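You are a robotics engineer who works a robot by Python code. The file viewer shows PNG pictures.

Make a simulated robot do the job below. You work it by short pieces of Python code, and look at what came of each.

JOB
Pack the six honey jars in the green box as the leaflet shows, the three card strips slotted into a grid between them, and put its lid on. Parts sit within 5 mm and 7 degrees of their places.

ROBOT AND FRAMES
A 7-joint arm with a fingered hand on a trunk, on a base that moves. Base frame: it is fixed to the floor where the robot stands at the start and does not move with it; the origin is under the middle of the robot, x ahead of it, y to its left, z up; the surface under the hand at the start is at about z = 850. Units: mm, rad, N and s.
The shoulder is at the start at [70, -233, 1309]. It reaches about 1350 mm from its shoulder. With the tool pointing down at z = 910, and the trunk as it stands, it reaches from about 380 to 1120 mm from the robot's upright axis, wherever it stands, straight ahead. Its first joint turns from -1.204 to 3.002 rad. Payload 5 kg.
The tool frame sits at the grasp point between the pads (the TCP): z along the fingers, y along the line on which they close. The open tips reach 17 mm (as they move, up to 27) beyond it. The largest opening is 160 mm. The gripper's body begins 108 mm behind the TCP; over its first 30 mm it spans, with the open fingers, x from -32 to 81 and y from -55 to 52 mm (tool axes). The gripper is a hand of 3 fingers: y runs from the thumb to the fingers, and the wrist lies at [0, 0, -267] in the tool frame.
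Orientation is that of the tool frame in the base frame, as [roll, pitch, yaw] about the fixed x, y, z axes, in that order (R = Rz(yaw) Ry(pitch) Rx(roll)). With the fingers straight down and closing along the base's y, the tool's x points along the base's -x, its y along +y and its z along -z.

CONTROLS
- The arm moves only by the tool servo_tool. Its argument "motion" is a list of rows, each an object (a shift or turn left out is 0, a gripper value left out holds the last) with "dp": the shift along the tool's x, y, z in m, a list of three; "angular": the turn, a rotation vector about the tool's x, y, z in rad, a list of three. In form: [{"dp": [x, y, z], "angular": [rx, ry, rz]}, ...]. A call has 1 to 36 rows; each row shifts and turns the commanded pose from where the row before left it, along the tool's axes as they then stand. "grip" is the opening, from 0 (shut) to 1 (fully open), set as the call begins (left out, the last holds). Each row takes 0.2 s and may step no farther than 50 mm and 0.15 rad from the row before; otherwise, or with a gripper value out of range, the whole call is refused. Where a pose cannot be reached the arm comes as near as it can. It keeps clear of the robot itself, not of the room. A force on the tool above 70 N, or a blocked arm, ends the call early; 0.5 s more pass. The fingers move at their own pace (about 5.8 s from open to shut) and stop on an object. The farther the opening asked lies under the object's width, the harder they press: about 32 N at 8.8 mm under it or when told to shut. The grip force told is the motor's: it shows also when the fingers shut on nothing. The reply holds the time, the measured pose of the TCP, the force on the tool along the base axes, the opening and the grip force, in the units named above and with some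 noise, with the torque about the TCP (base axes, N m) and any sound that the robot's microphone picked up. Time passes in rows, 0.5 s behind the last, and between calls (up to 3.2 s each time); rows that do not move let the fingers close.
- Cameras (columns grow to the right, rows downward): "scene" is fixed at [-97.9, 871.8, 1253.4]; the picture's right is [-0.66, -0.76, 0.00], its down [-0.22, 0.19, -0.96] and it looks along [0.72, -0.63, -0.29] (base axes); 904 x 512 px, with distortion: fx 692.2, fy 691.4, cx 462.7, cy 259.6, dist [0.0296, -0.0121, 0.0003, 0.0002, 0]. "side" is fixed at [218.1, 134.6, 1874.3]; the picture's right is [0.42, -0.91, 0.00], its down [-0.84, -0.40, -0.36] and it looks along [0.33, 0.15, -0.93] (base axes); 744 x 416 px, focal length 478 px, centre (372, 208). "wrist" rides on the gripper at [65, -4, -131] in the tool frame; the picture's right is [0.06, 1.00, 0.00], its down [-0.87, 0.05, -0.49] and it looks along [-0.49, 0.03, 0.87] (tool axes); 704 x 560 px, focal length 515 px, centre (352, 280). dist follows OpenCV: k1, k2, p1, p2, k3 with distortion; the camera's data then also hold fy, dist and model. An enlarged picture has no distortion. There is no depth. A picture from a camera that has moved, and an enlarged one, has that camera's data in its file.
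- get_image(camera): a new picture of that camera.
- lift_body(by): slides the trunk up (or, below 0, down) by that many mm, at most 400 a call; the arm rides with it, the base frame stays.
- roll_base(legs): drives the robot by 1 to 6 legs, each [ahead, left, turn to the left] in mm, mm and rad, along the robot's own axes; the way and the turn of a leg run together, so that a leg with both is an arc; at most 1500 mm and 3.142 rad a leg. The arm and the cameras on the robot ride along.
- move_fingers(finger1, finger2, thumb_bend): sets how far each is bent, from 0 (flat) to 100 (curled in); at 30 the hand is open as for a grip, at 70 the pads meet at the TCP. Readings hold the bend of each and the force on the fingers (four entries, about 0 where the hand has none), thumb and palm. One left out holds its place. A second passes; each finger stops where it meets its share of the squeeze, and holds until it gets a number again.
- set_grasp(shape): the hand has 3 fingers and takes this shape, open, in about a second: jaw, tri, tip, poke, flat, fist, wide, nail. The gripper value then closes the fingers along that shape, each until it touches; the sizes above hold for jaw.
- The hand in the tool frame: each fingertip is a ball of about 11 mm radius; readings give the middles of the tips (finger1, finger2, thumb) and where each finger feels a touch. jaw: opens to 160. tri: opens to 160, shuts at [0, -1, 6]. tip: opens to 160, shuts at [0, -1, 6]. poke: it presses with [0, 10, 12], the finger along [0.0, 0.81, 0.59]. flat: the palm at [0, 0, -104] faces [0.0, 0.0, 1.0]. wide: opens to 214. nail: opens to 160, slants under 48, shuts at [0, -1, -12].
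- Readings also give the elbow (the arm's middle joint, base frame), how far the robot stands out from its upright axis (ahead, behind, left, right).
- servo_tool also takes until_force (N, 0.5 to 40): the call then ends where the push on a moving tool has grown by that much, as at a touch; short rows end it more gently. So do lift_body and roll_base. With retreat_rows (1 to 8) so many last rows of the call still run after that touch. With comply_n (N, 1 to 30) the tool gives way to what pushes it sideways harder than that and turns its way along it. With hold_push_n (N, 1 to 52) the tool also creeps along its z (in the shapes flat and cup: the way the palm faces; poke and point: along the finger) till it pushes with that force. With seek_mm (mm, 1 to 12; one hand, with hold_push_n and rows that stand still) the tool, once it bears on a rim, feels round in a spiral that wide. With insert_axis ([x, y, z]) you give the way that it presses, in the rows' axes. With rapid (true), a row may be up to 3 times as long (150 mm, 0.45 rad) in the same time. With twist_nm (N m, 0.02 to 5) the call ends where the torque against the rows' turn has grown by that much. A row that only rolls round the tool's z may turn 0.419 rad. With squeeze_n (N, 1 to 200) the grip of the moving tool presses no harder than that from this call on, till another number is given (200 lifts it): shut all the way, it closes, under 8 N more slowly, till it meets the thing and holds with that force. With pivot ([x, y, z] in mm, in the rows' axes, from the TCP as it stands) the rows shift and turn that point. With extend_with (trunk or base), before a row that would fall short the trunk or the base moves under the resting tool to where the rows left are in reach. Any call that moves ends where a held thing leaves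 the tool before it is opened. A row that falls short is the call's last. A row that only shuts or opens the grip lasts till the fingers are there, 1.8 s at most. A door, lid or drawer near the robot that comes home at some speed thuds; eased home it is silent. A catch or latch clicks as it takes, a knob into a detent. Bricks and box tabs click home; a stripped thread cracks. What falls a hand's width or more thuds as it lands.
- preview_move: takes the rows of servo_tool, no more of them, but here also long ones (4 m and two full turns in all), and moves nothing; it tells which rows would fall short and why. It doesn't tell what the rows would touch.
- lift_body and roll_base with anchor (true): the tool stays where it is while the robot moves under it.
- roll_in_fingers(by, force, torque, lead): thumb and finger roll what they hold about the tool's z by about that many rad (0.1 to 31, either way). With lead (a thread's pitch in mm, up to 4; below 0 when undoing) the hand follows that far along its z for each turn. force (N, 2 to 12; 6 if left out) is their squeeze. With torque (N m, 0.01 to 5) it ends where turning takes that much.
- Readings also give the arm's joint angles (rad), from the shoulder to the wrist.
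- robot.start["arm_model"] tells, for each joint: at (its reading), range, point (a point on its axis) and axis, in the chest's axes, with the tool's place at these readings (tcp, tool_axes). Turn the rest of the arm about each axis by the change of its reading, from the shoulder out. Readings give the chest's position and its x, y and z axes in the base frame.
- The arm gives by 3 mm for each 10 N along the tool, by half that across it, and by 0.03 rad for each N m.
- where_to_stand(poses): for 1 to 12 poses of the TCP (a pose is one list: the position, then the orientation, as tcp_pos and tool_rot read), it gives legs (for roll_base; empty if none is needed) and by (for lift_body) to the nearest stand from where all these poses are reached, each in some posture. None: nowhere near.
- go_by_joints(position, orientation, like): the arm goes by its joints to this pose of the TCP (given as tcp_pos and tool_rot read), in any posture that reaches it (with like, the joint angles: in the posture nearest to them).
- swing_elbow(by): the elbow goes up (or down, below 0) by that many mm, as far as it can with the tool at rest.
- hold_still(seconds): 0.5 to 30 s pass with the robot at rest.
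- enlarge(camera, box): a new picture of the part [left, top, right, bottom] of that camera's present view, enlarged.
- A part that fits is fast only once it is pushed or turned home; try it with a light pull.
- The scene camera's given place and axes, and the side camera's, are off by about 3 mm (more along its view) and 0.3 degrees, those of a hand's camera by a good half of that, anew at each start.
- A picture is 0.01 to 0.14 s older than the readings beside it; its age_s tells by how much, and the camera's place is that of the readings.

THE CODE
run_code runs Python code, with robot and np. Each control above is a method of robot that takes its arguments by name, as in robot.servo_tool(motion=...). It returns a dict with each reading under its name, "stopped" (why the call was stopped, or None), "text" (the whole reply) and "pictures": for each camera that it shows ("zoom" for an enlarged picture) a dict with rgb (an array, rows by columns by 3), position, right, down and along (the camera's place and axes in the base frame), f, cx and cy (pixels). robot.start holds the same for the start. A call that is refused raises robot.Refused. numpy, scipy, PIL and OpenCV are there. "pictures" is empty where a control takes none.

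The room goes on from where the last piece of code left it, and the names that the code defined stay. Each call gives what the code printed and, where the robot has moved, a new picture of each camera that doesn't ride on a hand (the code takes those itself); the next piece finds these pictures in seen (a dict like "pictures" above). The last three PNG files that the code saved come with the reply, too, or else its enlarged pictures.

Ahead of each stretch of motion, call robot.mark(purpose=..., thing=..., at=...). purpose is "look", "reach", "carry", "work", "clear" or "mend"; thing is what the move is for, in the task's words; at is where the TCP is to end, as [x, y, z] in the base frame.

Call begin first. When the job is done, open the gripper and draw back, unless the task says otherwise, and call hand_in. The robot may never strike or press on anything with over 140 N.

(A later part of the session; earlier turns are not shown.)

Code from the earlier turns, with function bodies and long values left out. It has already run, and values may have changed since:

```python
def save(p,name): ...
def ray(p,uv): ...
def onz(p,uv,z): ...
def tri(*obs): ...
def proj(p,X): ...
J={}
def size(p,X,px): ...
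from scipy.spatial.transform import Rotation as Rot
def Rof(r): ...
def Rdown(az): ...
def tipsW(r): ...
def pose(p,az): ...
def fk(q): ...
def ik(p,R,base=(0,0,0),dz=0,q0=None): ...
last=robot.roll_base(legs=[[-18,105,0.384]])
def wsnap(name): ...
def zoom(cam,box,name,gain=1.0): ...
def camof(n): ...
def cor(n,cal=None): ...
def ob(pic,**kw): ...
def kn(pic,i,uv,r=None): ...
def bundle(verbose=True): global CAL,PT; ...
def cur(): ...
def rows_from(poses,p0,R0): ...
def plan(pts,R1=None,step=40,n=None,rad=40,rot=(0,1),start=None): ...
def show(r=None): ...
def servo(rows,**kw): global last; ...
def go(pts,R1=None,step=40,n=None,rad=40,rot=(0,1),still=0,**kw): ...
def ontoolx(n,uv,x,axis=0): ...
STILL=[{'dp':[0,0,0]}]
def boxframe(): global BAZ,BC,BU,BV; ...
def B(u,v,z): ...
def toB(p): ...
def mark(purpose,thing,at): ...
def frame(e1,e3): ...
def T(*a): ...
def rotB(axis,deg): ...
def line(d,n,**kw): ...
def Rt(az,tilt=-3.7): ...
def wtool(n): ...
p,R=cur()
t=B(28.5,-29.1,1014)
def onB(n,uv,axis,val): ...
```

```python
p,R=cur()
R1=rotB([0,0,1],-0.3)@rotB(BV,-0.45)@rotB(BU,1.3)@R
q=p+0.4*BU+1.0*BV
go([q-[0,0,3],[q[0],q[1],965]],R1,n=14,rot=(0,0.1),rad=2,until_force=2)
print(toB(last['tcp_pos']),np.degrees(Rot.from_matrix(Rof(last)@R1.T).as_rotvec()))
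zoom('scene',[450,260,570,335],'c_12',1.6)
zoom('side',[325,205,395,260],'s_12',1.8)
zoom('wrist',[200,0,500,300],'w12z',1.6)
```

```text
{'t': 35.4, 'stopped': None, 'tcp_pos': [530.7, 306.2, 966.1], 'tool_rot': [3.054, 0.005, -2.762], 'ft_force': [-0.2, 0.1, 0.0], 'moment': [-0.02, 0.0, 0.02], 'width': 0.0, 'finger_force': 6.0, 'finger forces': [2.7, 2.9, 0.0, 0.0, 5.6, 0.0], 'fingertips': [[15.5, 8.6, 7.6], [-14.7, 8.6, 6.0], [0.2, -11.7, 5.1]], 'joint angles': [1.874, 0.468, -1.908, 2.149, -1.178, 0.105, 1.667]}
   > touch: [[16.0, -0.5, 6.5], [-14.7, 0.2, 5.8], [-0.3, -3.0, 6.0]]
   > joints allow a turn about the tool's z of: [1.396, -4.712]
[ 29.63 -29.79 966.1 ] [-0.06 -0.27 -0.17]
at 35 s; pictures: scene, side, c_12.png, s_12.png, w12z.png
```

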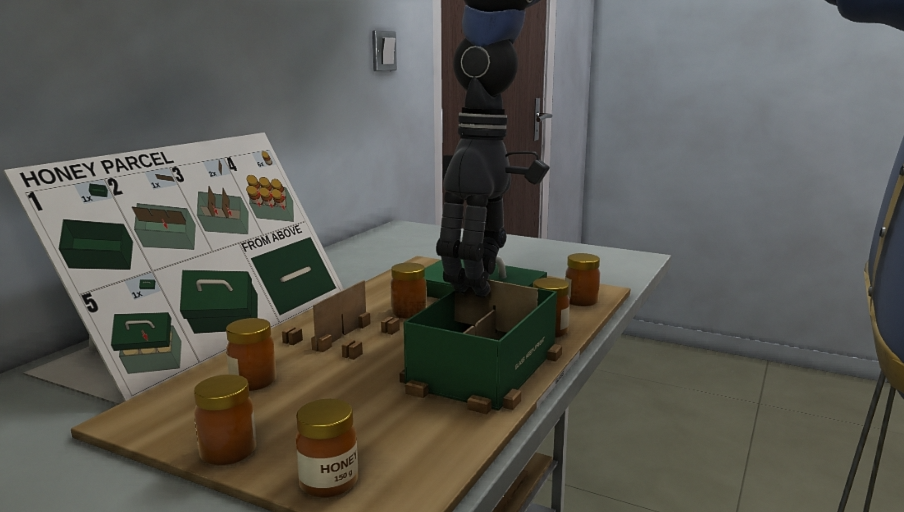

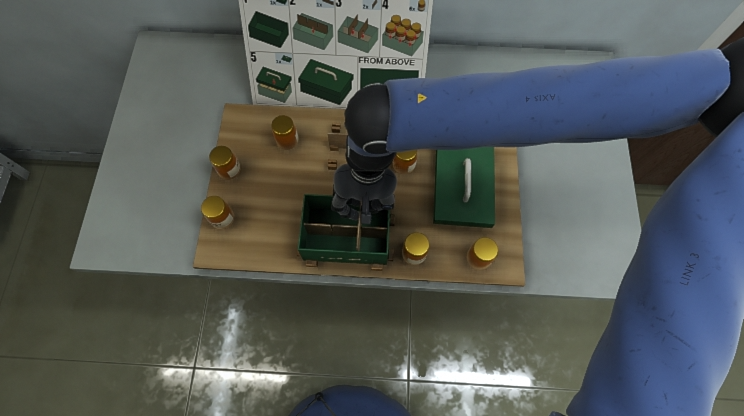

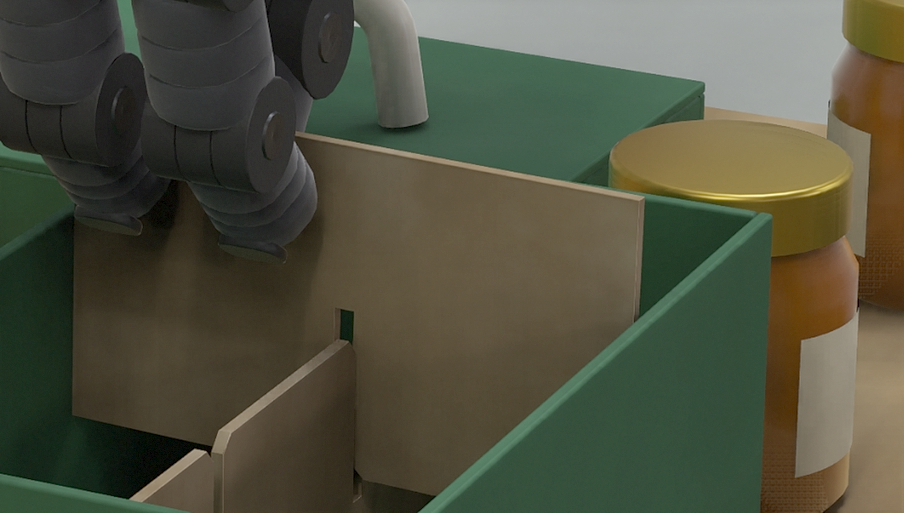

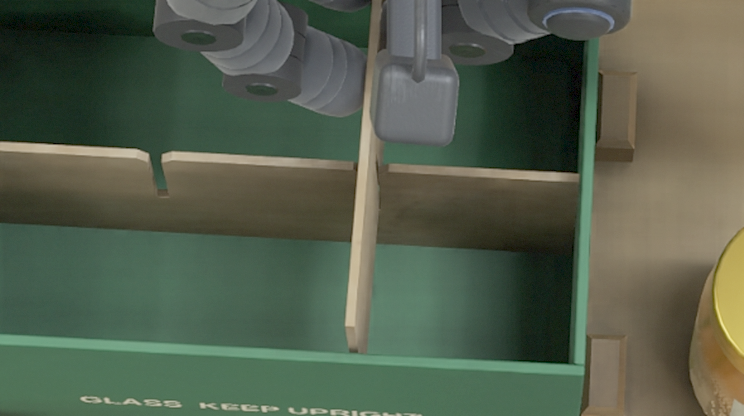

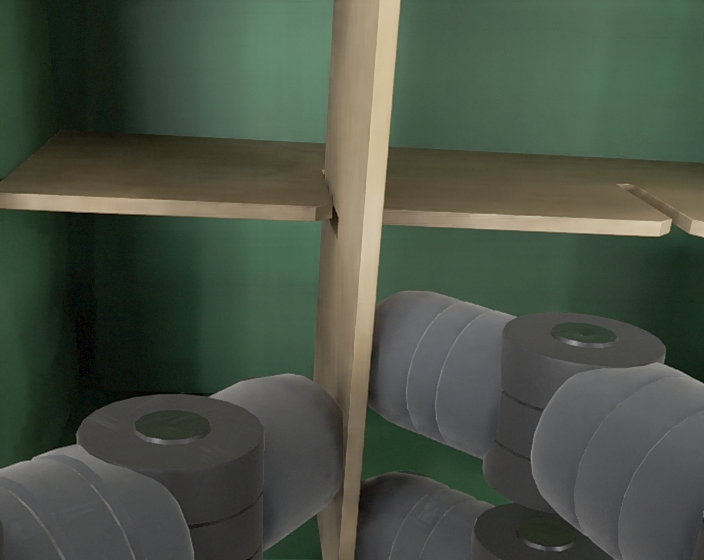

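```python
a=onB('s_12',(351,325),2,971.6);b=onB('s_12',(368.5,110),2,971.6);print(a,b,onB('s_12',(377.5,215),2,906))
dv=float(np.clip(-30.0-b[1],-1,1));print(dv)
mark('work','short card strip',B(29.3,-29.5,926.5))
p,R=cur();q=p+dv*BV-0.3*BU
rows=plan([q-[0,0,4],[q[0],q[1],931]],n=12,rad=2)
rows+=[{'dp':[float(x) for x in R.T@np.array([0,0,-0.001])]}]*8
servo(rows,until_force=2.5)
print(toB(last['tcp_pos']))
zoom('scene',[450,260,570,335],'c_13',1.6)
zoom('side',[325,205,395,260],'s_13',1.8)
zoom('wrist',[200,0,500,350],'w13z',1.6)
```

```text
[-58.29 -29.78 971.6 ] [  1.41 -30.47 971.6 ] [ -6.5  -31.77 906.  ]
0.47488206020894097
{'t': 39.4, 'stopped': "stopped in row 18: the force on the tool changed by as much as was asked; the commanded pose now lies on the row's line, as far along as the tool got", 'tcp_pos': [529.3, 306.8, 928.2], 'tool_rot': [3.054, 0.005, -2.762], 'ft_force': [0.4, 0.3, 1.2], 'moment': [-0.02, -0.01, 0.0], 'width': 0.0, 'finger_force': 6.2, 'finger forces': [3.0, 3.2, 0.0, 0.0, 6.1, 0.0], 'fingertips': [[15.5, 8.6, 7.6], [-14.8, 9.5, 6.8], [-0.2, -11.7, 3.7]], 'joint angles': [1.827, 0.457, -1.941, 2.133, -1.154, 0.045, 1.651]}
   > touch: [[15.6, 1.4, 5.6], [-15.0, 0.3, 5.6], [-0.1, -1.7, 4.5]]
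   > joints allow a turn about the tool's z of: [1.396, -4.712]
   > stopped in row 18: the force on the tool changed by as much as was asked; the commanded pose now lies on the row's line, as far along as the tool got
[ 28.55 -28.71 928.2 ]
at 39 s; pictures: scene, side, c_13.png, s_13.png, w13z.png
```

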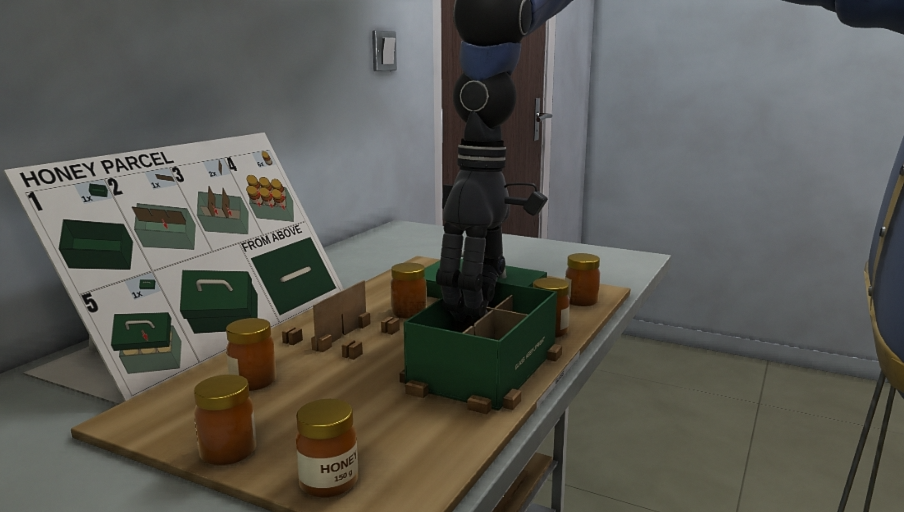

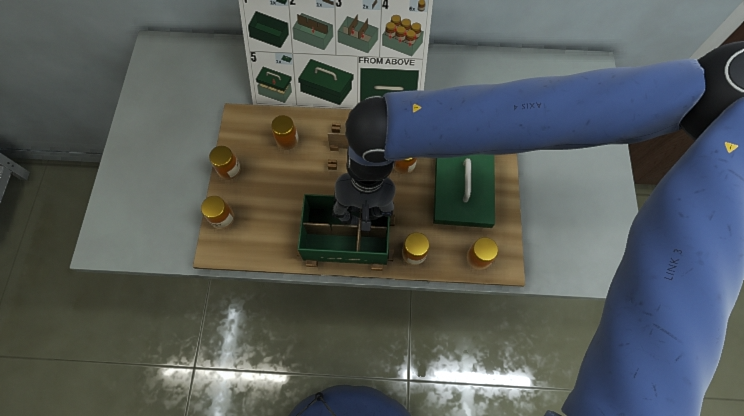

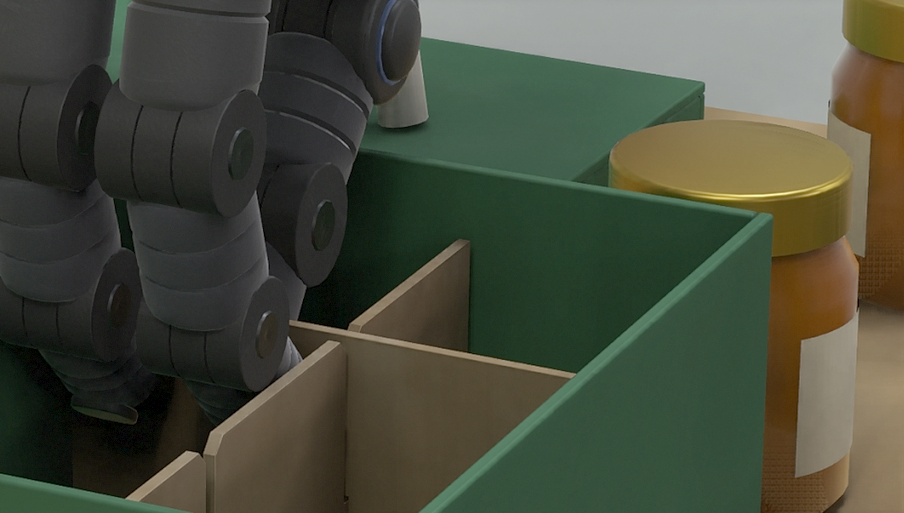

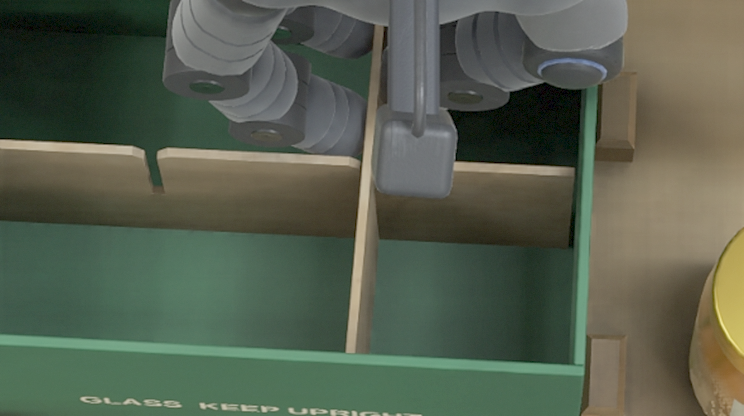

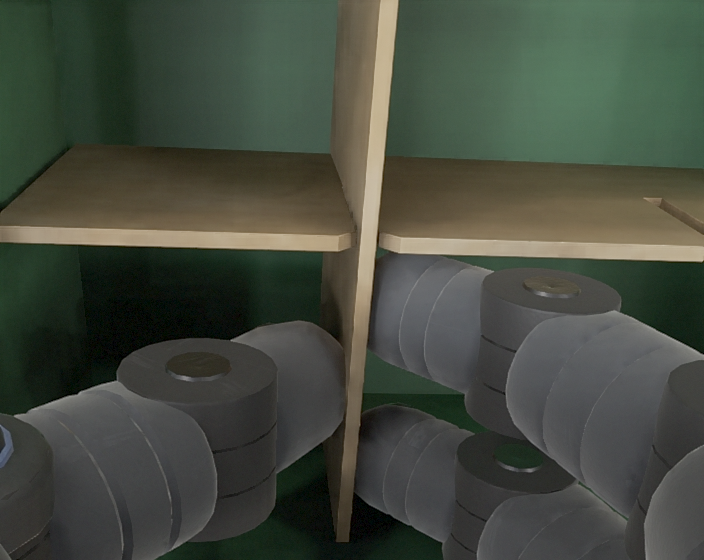

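```python
p,R=cur()
mark('clear','short card strip',[p[0],p[1],995])
servo(STILL*2,grip=13.5/160)
Ac=(PT['A_l']+PT['A_r'])/2
g=Ac+28.7*BV-0.9*BU;g[2]=924
p,R=cur()
mark('reach','second short card strip',g)
go([[p[0],p[1],1000],[g[0],g[1],1000],g],Rt(BAZ+180.1,-4.5),step=25,rad=25,rot=(0.15,0.85))
print(toB(last['tcp_pos'])-toB(g))
zoom('wrist',[200,40,500,400],'w14z',1.6)
zoom('scene',[440,280,540,340],'c_14',1.6)
zoom('side',[292,190,400,255],'s_14',1.8)
```

```text
{'t': 40.8, 'stopped': None, 'tcp_pos': [529.2, 306.9, 928.1], 'tool_rot': [3.054, 0.005, -2.762], 'ft_force': [-0.9, -0.7, 0.4], 'moment': [0.03, 0.02, 0.01], 'width': 13.0, 'finger_force': 0.2, 'finger forces': [0.0, 0.0, 0.1, 0.0, 0.0, 0.0], 'fingertips': [[14.8, 17.2, 6.3], [-14.9, 17.2, 6.9], [0.0, -18.1, 4.6]], 'joint angles': [1.827, 0.457, -1.941, 2.135, -1.154, 0.045, 1.651]}
   > mean force: [0.08, 0.08, 0.06]
   > joints allow a turn about the tool's z of: [1.396, -4.712]
{'t': 45.3, 'stopped': None, 'tcp_pos': [686.8, 430.5, 923.0], 'tool_rot': [3.067, -0.003, -1.185], 'ft_force': [-1.3, -0.4, 0.6], 'moment': [-0.01, -0.02, -0.01], 'width': 13.2, 'finger_force': 0.1, 'finger forces': [0.1, 0.0, 0.0, 0.0, 0.0, 0.1], 'fingertips': [[14.8, 17.2, 6.3], [-14.9, 17.2, 6.9], [0.0, -18.1, 4.6]], 'joint angles': [1.901, 0.162, -2.154, 1.553, -1.068, 0.4, -0.197]}
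   > joints allow a turn about the tool's z of: [3.316, -2.967]
[ 1.84 -1.36 -1.  ]
at 45 s; pictures: scene, side, w14z.png, c_14.png, s_14.png
```

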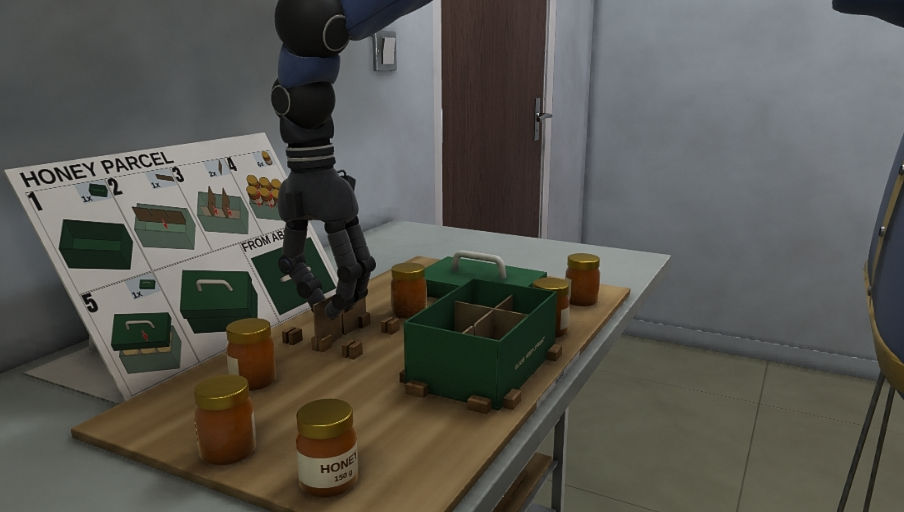

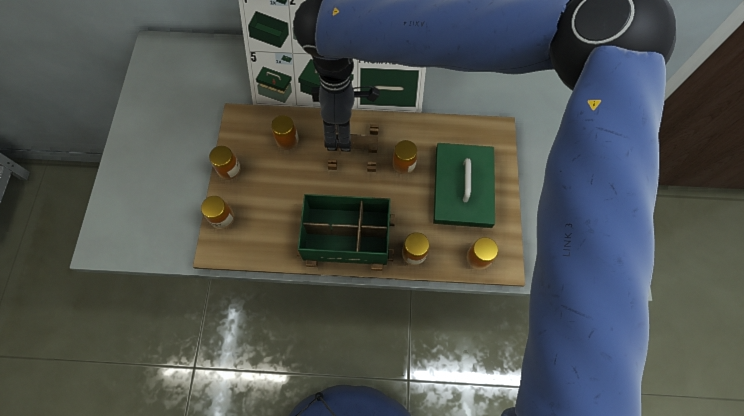

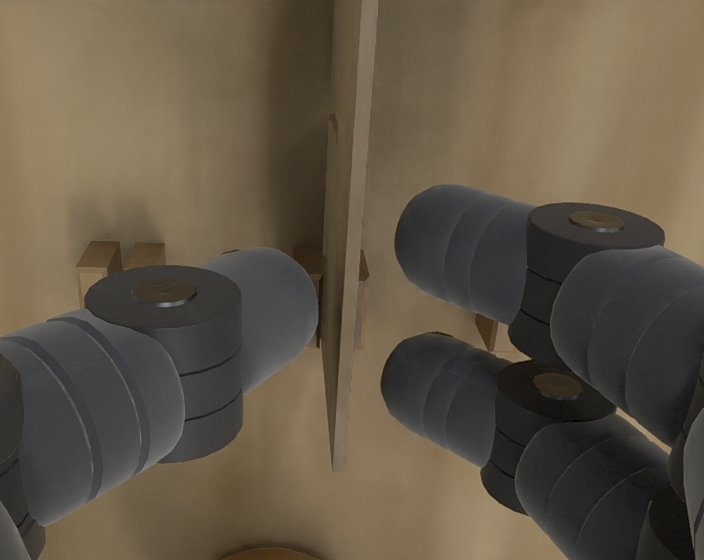

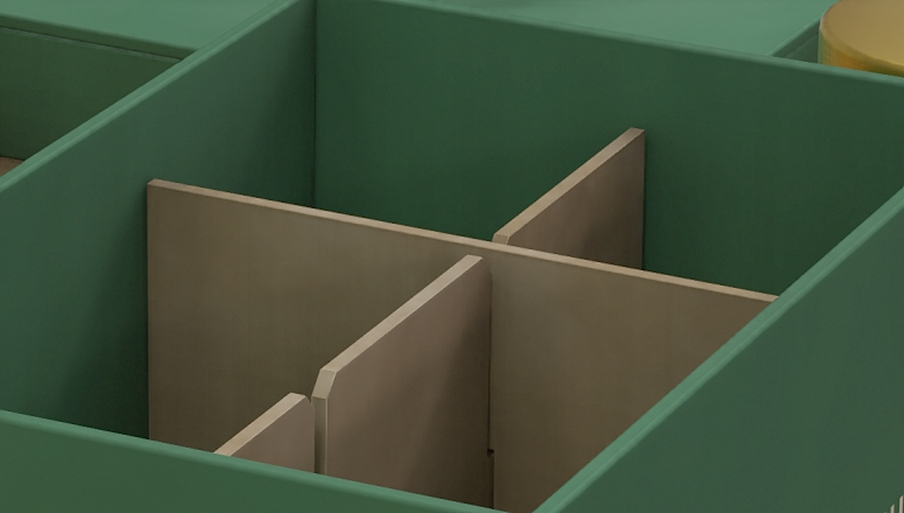

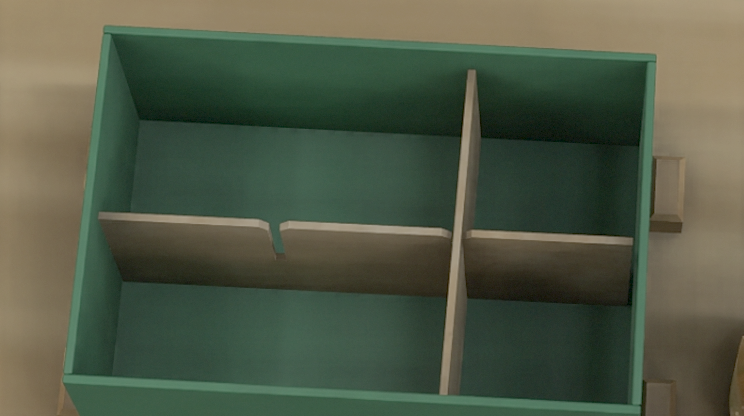

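```python
print('end in tool',onz(wtool('w14z'),(338,471),-6))
print('slot',[onB('s_14',uv,2,z) for uv,z in [((269.5,229),929.6),((280.5,229.5),929.6),((281,260),899.6),((99,215),932.7),((632,241),932.7),((471.5,70),932.7),((444,393),932.7)]])
line(0.7*BV-0.9*BU,2,grip=0,squeeze_n=6)
assert last['finger forces'][4]>2
p,R=cur();t=B(29.3,31.8,1012)
mark('carry','second short card strip',B(29.3,31.8,926))
go([[p[0],p[1],1040],[t[0],t[1],1040],t],rotB(BV,-0.3)@Rt(BAZ+89.8,-4.8),step=25,rad=35,rot=(0.3,0.95))
print(toB(last['tcp_pos']))
zoom('scene',[420,235,560,345],'c_15',1.6)
zoom('side',[295,205,365,260],'s_15',1.8)
zoom('wrist',[150,0,550,380],'w15z',1.6)
```

```text
end in tool [-29.61  -0.01  -6.  ]
slot [array([ -0.86,  32.73, 929.6 ]), array([ -0.84,  29.11, 929.6 ]), array([ -1.49,  31.33, 899.6 ]), array([ -0.12,  88.63, 932.7 ]), array([  0.41, -86.24, 932.7 ]), array([ 57.68, -30.08, 932.7 ]), array([-54.26, -28.34, 932.7 ])]
{'t': 46.8, 'stopped': None, 'tcp_pos': [684.5, 431.7, 924.7], 'tool_rot': [3.067, -0.002, -1.185], 'ft_force': [0.7, 0.0, -0.4], 'moment': [-0.02, 0.01, 0.01], 'width': 0.1, 'finger_force': 6.1, 'finger forces': [2.2, 3.5, 0.1, 0.0, 5.6, 0.0], 'fingertips': [[14.8, 10.0, 6.1], [-15.1, 10.0, 7.1], [0.5, -10.7, 4.8]], 'joint angles': [1.901, 0.162, -2.152, 1.552, -1.068, 0.401, -0.197]}
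   > touch: [[15.2, 0.6, 4.7], [-15.5, 1.1, 5.8], [-0.2, -1.3, 6.1]]
   > joints allow a turn about the tool's z of: [3.316, -2.967]
{'t': 51.7, 'stopped': None, 'tcp_pos': [507.0, 363.2, 1011.9], 'tool_rot': [3.058, -0.001, -2.763], 'ft_force': [0.6, 0.6, 0.2], 'moment': [0.03, 0.05, 0.03], 'width': 0.1, 'finger_force': 5.8, 'finger forces': [2.8, 3.1, 0.0, 0.0, 5.9, 0.1], 'fingertips': [[14.8, 10.0, 6.1], [-14.7, 9.3, 6.7], [0.5, -10.7, 4.8]], 'joint angles': [1.904, 0.368, -1.826, 2.094, -1.222, 0.188, 1.738]}
   > touch: [[14.5, 1.7, 4.8], [-15.1, 1.4, 6.0], [0.0, -0.4, 5.8]]
   > joints allow a turn about the tool's z of: [1.222, -4.887]
[  28.9    31.93 1011.9 ]
at 52 s; pictures: scene, side, c_15.png, s_15.png, w15z.png
```

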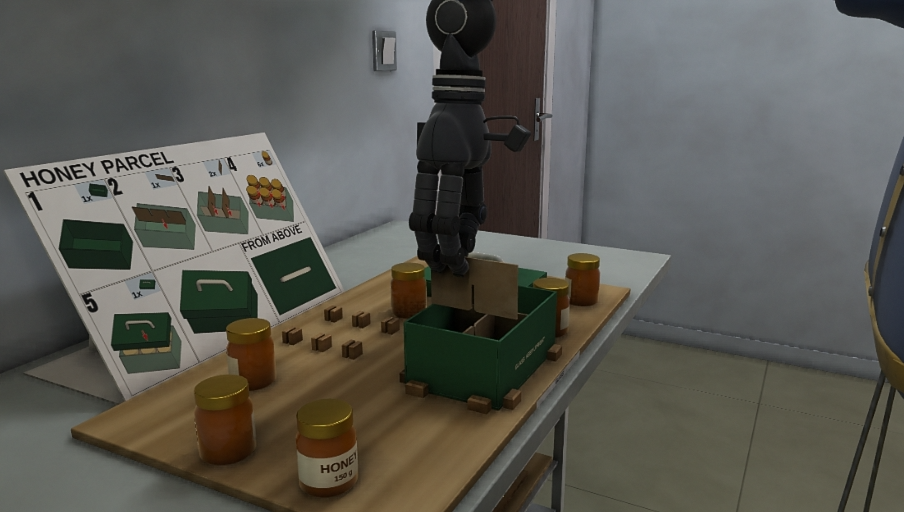

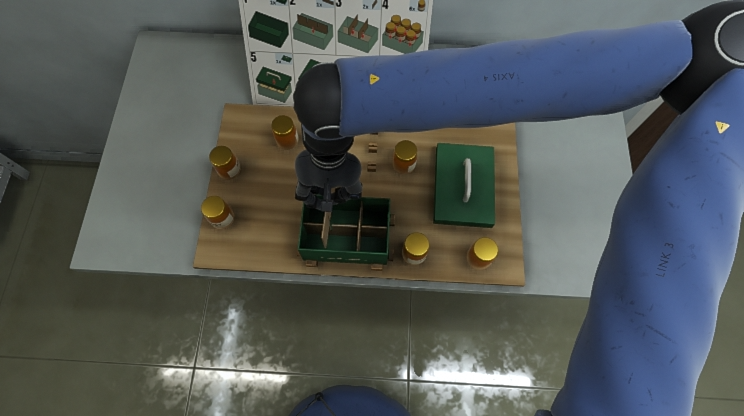

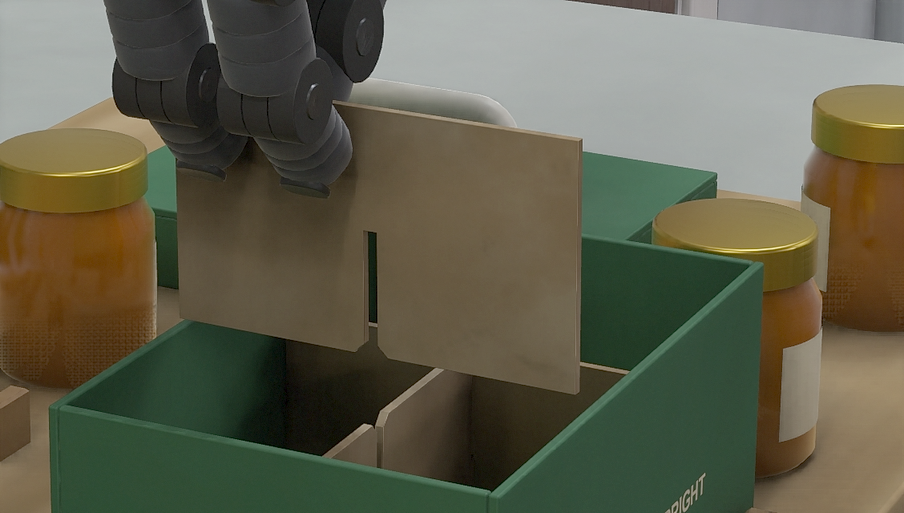

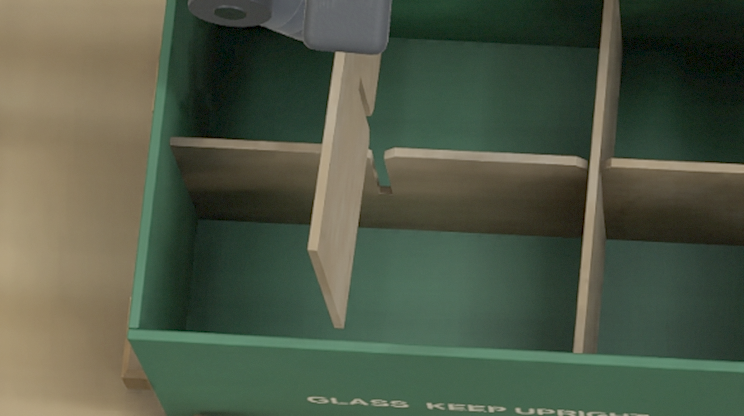

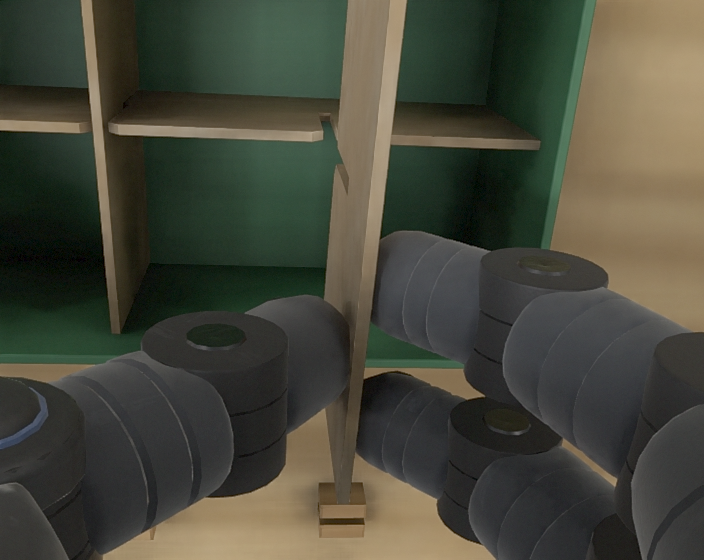

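```python
a=T('s_15',(312.7,250.5),'c_15',(580.5,139.5));b=T('s_15',(338.5,328),'c_15',(577,393));print(a,b)
zt,zb=a[0][2],b[0][2]
print('top far',onB('s_15',(340.5,53),2,zt),'right face bottom',onB('s_15',(373,114),2,zb),onB('s_15',(380.5,55),2,zb),onB('s_15',(343,328),2,zb))
for uv in [(179,318),(578,140),(574.5,394),(363,230),(377,232),(364,342),(377,346),(334,104)]: print(onB('c_15',uv,1,34))
print('wrist: slot',onB('w15z',(325,119),2,899.6),onB('w15z',(323,134),2,929.6),'strip',onB('w15z',(344,503),2,zt),onB('w15z',(398,0),2,zt),onB('w15z',(336,165),2,zb),onB('w15z',(348,0),2,zb),onB('w15z',(325,300),2,zb))
```

```text
(array([ -56.33,   35.15, 1018.1 ]), [0.1, 0.1]) (array([-57.07,  34.8 , 952.29]), [0.1, 0.1])
top far [  -3.35   33.02 1018.1 ] right face bottom [  3.86  30.91 952.29] [ 21.09  30.35 952.29] [-56.91  33.63 952.29]
[ 56.25  34.   952.14]
[ -55.34   34.   1017.46]
[-56.18  34.   951.53]
[  2.49  34.   985.2 ]
[ -1.45  34.   985.29]
[  2.03  34.   955.  ]
[ -1.67  34.   954.57]
[  10.79   34.   1017.32]
wrist: slot [  0.06  32.44 899.6 ] [ -0.61  30.38 929.6 ] strip [  57.62   32.56 1018.1 ] [ -35.05   36.2  1018.1 ] [  2.74  32.65 952.29] [-33.35  33.81 952.29] [ 38.37  31.18 952.29]
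at 52 s; pictures: none, as the robot has not moved
```

```python
p,R=cur()
dR=rotB([0,0,1],2.2)@rotB(BU,0.3);c0=B(0.3,32.6,985)
q=c0-1.5*BV-0.3*BU+dR@(p-c0);R1=dR@R
go([q-[0,0,3],[q[0],q[1],964]],R1,n=14,rot=(0,0.12),rad=2,until_force=2)
print(toB(last['tcp_pos']),np.degrees(Rot.from_matrix(Rof(last)@R1.T).as_rotvec()))
zoom('scene',[420,270,540,345],'c_16',1.6)
zoom('side',[295,205,365,260],'s_16',1.8)
zoom('wrist',[200,0,500,300],'w16z',1.6)
```

```text
{'t': 54.6, 'stopped': None, 'tcp_pos': [508.8, 363.1, 962.8], 'tool_rot': [3.052, 0.0, -2.728], 'ft_force': [-0.4, 0.0, -0.1], 'moment': [0.0, -0.04, 0.0], 'width': 0.1, 'finger_force': 6.1, 'finger forces': [2.8, 3.2, 0.0, 0.1, 6.0, 0.0], 'fingertips': [[14.8, 10.0, 6.1], [-14.7, 9.3, 6.7], [0.5, -10.7, 4.8]], 'joint angles': [1.843, 0.361, -1.868, 2.087, -1.187, 0.11, 1.686]}
   > touch: [[15.3, 0.8, 4.8], [-15.0, 1.1, 5.6], [-0.5, -1.2, 5.7]]
   > joints allow a turn about the tool's z of: [1.222, -4.712]
[ 30.53  31.17 962.8 ] [ 0.06 -0.04 -0.19]
at 55 s; pictures: scene, side, c_16.png, s_16.png, w16z.png
```

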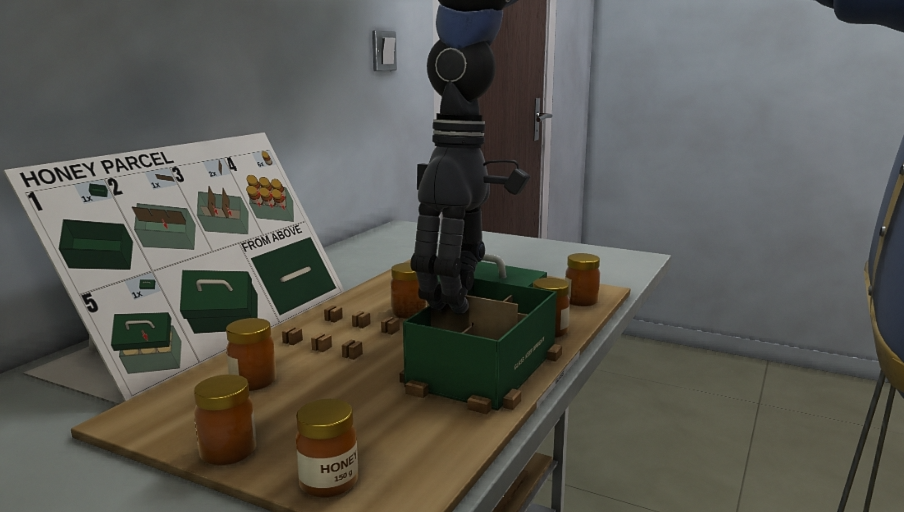

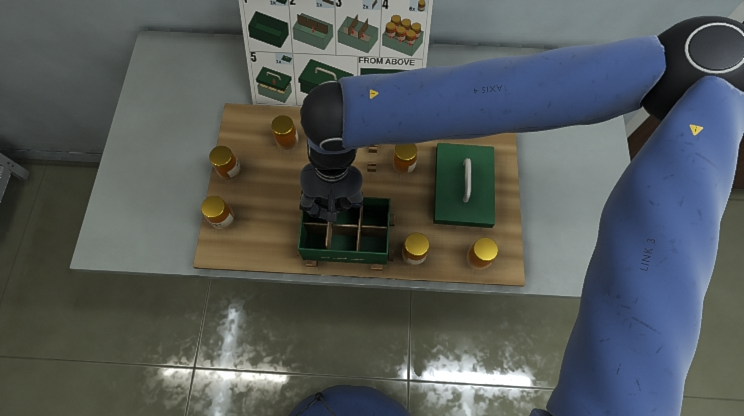

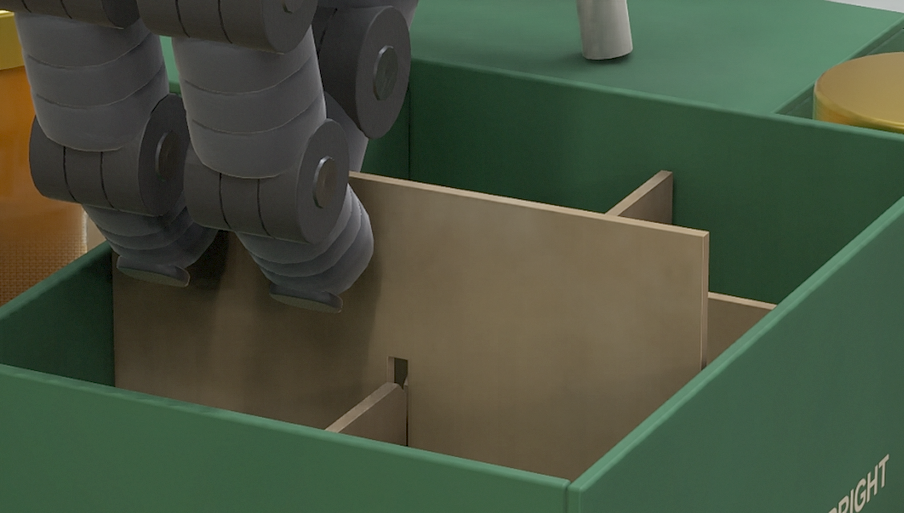

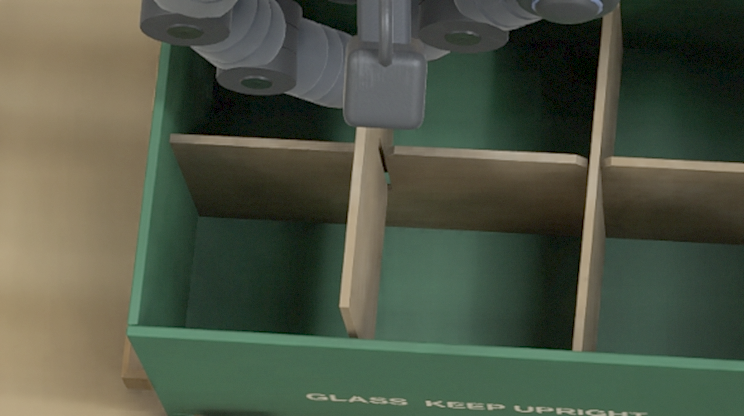

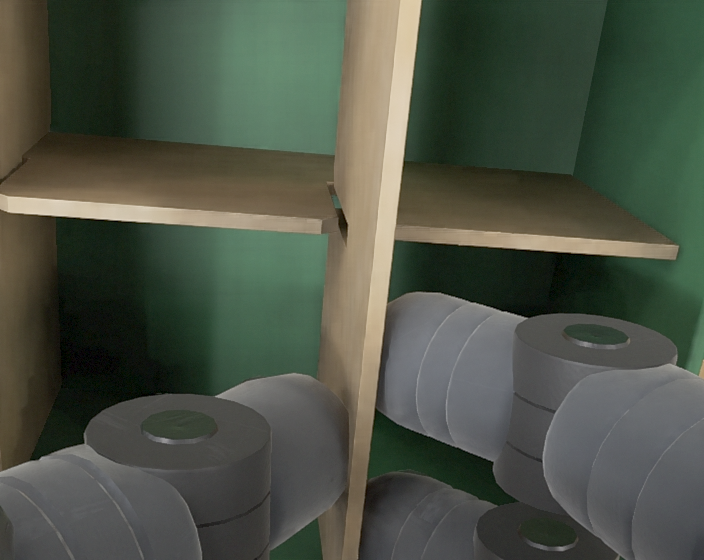

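```python
a=T('s_16',(344.5,308),'c_16',(706,234));print(a)
b=onB('s_16',(361.5,130),2,a[0][2]);print(b)
dv=float(np.clip(31.0-b[1],-1.2,1.2));print(dv)
mark('work','second short card strip',B(29.3,31,926.5))
p,R=cur();q=p+dv*BV-1.1*BU
rows=plan([q-[0,0,3],[q[0],q[1],930]],n=12,rad=2)
rows+=[{'dp':[float(x) for x in R.T@np.array([0,0,-0.001])]}]*8
servo(rows,until_force=2.5)
print(toB(last['tcp_pos']))
zoom('scene',[420,270,540,345],'c_17',1.6)
zoom('side',[295,205,365,260],'s_17',1.8)
zoom('wrist',[200,0,500,350],'w17z',1.6)
```

```text
(array([-56.14,  31.76, 969.53]), [0.3, 0.3])
[ -6.91  31.59 969.53]
-0.5941407407945292
{'t': 58.8, 'stopped': "stopped in row 18: the force on the tool changed by as much as was asked; the commanded pose now lies on the row's line, as far along as the tool got", 'tcp_pos': [507.7, 360.9, 927.3], 'tool_rot': [3.052, 0.002, -2.728], 'ft_force': [-0.3, 0.1, 0.7], 'moment': [0.03, -0.01, 0.02], 'width': 0.1, 'finger_force': 6.3, 'finger forces': [3.2, 3.4, 0.0, 0.0, 6.5, 0.1], 'fingertips': [[14.8, 10.0, 6.1], [-14.7, 9.3, 6.7], [0.5, -10.7, 4.8]], 'joint angles': [1.794, 0.358, -1.892, 2.077, -1.175, 0.052, 1.672]}
   > touch: [[15.1, 2.0, 5.6], [-14.9, 1.8, 6.3], [0.0, -0.2, 6.2]]
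   > joints allow a turn about the tool's z of: [1.396, -4.712]
   > stopped in row 18: the force on the tool changed by as much as was asked; the commanded pose now lies on the row's line, as far along as the tool got
[ 28.69  29.54 927.3 ]
at 59 s; pictures: scene, side, c_17.png, s_17.png, w17z.png
```

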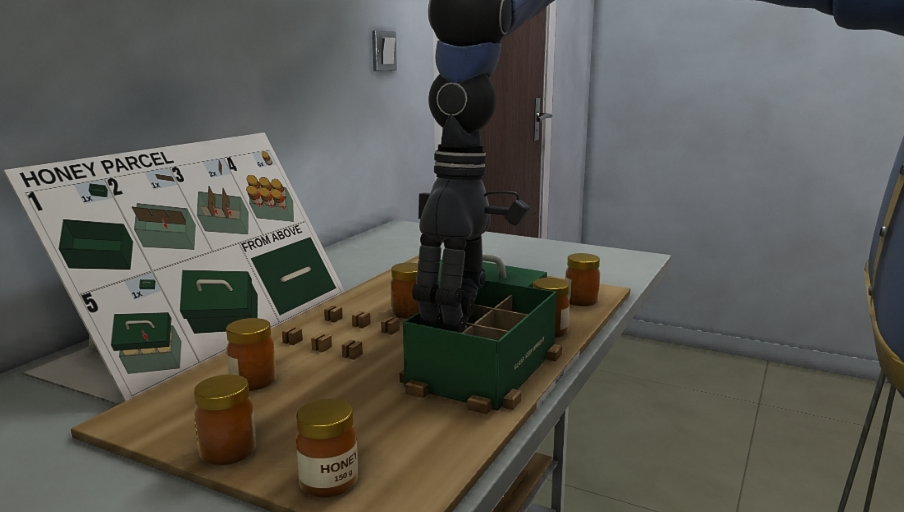

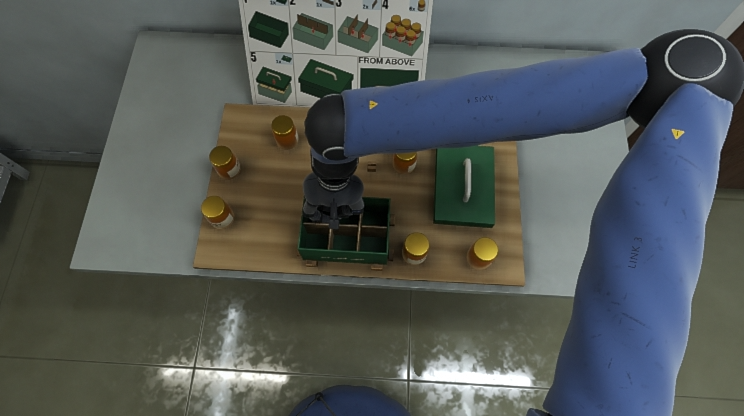

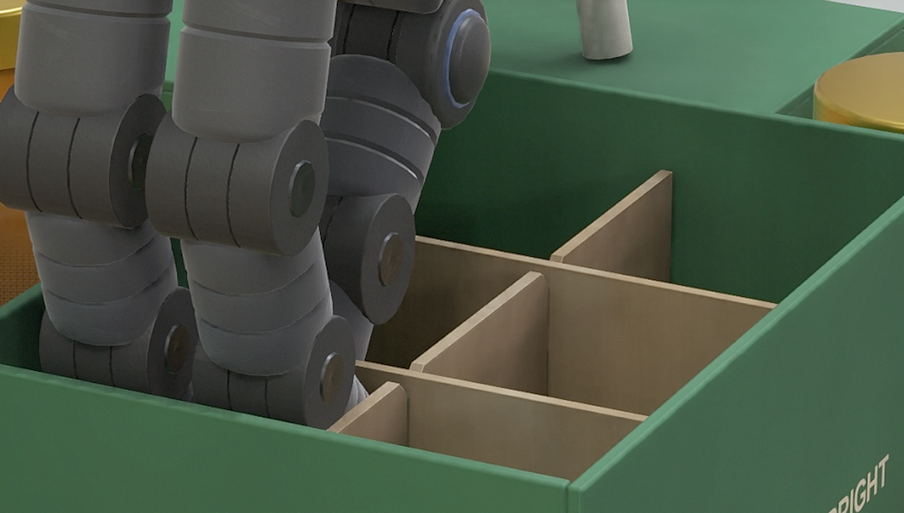

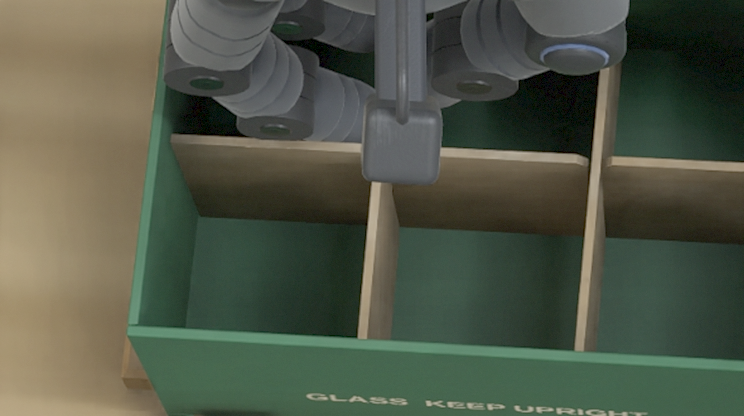

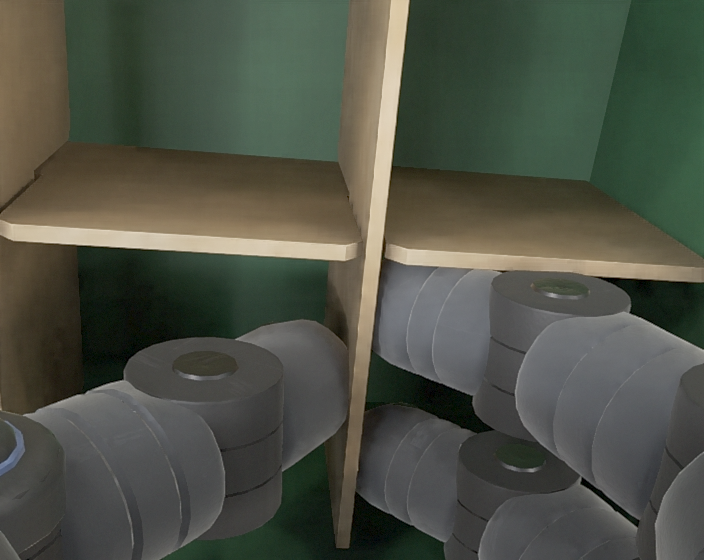

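```python
for n,s,a,c,b in [('j1','s_jl',(457.5,60),'c_jl',(383,54)),('j2','s_jl',(266,155),'c_jl',(313.5,209)),('j3','s_jl',(242.5,312.5),'c_jl',(578,276)),
   ('j4','s_jr',(246,57),'c_strips',(799,30)),('j5','s_jr',(277.5,326),'c_lid',(607.5,249)),('j6','s_jr',(475.5,341),'c_lid',(748,139))]:
    r=tri((cor(s),a),(cor(c),b));J[n]=r[0];print(n,r,toB(r[0]))
p,R=cur()
mark('clear','second short card strip',[p[0],p[1],975])
servo(STILL*2,grip=12.5/160)
go([[p[0]+0.4*BU[0],p[1]+0.4*BU[1],972]],n=4)
g=J['j1'].copy();g[2]=935.5
mark('reach','honey jar',g)
p,R=cur()
go([[p[0]+10,p[1]+15,1000],[g[0],g[1],1000],[g[0],g[1],960]],Rdown(BAZ+90),step=25,rad=25,grip=68/160)
wsnap('w18')
zoom('side',[292,190,400,265],'s_18',1.8)
zoom('scene',[400,270,565,350],'c_18',1.6)
```

```text
j1 (array([649.1 , 558.72, 935.5 ]), [0.2, 0.2]) [233.68 160.33 935.5 ]
j2 (array([521.93, 645.18, 935.76]), [0.3, 0.3]) [147.94 287.99 935.76]
j3 (array([410.96, 595.7 , 936.25]), [0.1, 0.1]) [ 26.52 283.48 936.25]
j4 (array([708.7 , 279.05, 934.31]), [0.1, 0.1]) [ 184.66 -121.38  934.31]
j5 (array([518.64, 171.42, 935.22]), [0.1, 0.1]) [ -31.83 -150.35  935.22]
j6 (array([568.63,  39.  , 934.55]), [0.1, 0.1]) [ -34.85 -291.86  934.55]
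{'t': 60.1, 'stopped': None, 'tcp_pos': [507.6, 360.9, 927.0], 'tool_rot': [3.052, 0.002, -2.728], 'ft_force': [-0.1, 0.5, 0.3], 'moment': [0.02, -0.01, 0.02], 'width': 10.9, 'finger_force': 0.0, 'finger forces': [0.0, 0.0, 0.0, 0.1, 0.0, 0.0], 'fingertips': [[15.0, 16.4, 5.9], [-14.5, 17.0, 6.7], [-0.6, -18.9, 3.7]], 'joint angles': [1.792, 0.358, -1.892, 2.077, -1.175, 0.052, 1.672]}
   > mean force: [0.1, -0.21, 0.43]
   > joints allow a turn about the tool's z of: [1.396, -4.712]
{'t': 61.3, 'stopped': None, 'tcp_pos': [508.1, 361.5, 973.4], 'tool_rot': [3.05, 0.002, -2.729], 'ft_force': [0.7, 0.2, -0.2], 'moment': [0.01, -0.01, 0.02], 'width': 10.9, 'finger_force': 0.1, 'finger forces': [0.0, 0.1, 0.1, 0.0, 0.0, 0.1], 'fingertips': [[15.0, 16.4, 5.9], [-14.5, 17.0, 6.7], [-0.6, -18.9, 3.7]], 'joint angles': [1.843, 0.37, -1.845, 2.093, -1.21, 0.117, 1.688]}
   > joints allow a turn about the tool's z of: [1.222, -4.712]
{'t': 64.7, 'stopped': None, 'tcp_pos': [647.0, 559.7, 959.5], 'tool_rot': [-3.14, -0.003, -2.758], 'ft_force': [0.0, -0.3, -0.7], 'moment': [0.0, -0.03, 0.01], 'width': 67.4, 'finger_force': 0.0, 'finger forces': [0.0, 0.1, 0.0, 0.0, 0.0, 0.0], 'fingertips': [[15.1, 44.2, 6.3], [-15.6, 44.1, 6.0], [-0.5, -46.0, 4.5]], 'joint angles': [1.855, -0.007, -2.004, 1.384, -1.196, 0.354, 1.396]}
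   > joints allow a turn about the tool's z of: [1.571, -4.712]
at 65 s; pictures: scene, side, w18.png, s_18.png, c_18.png
```

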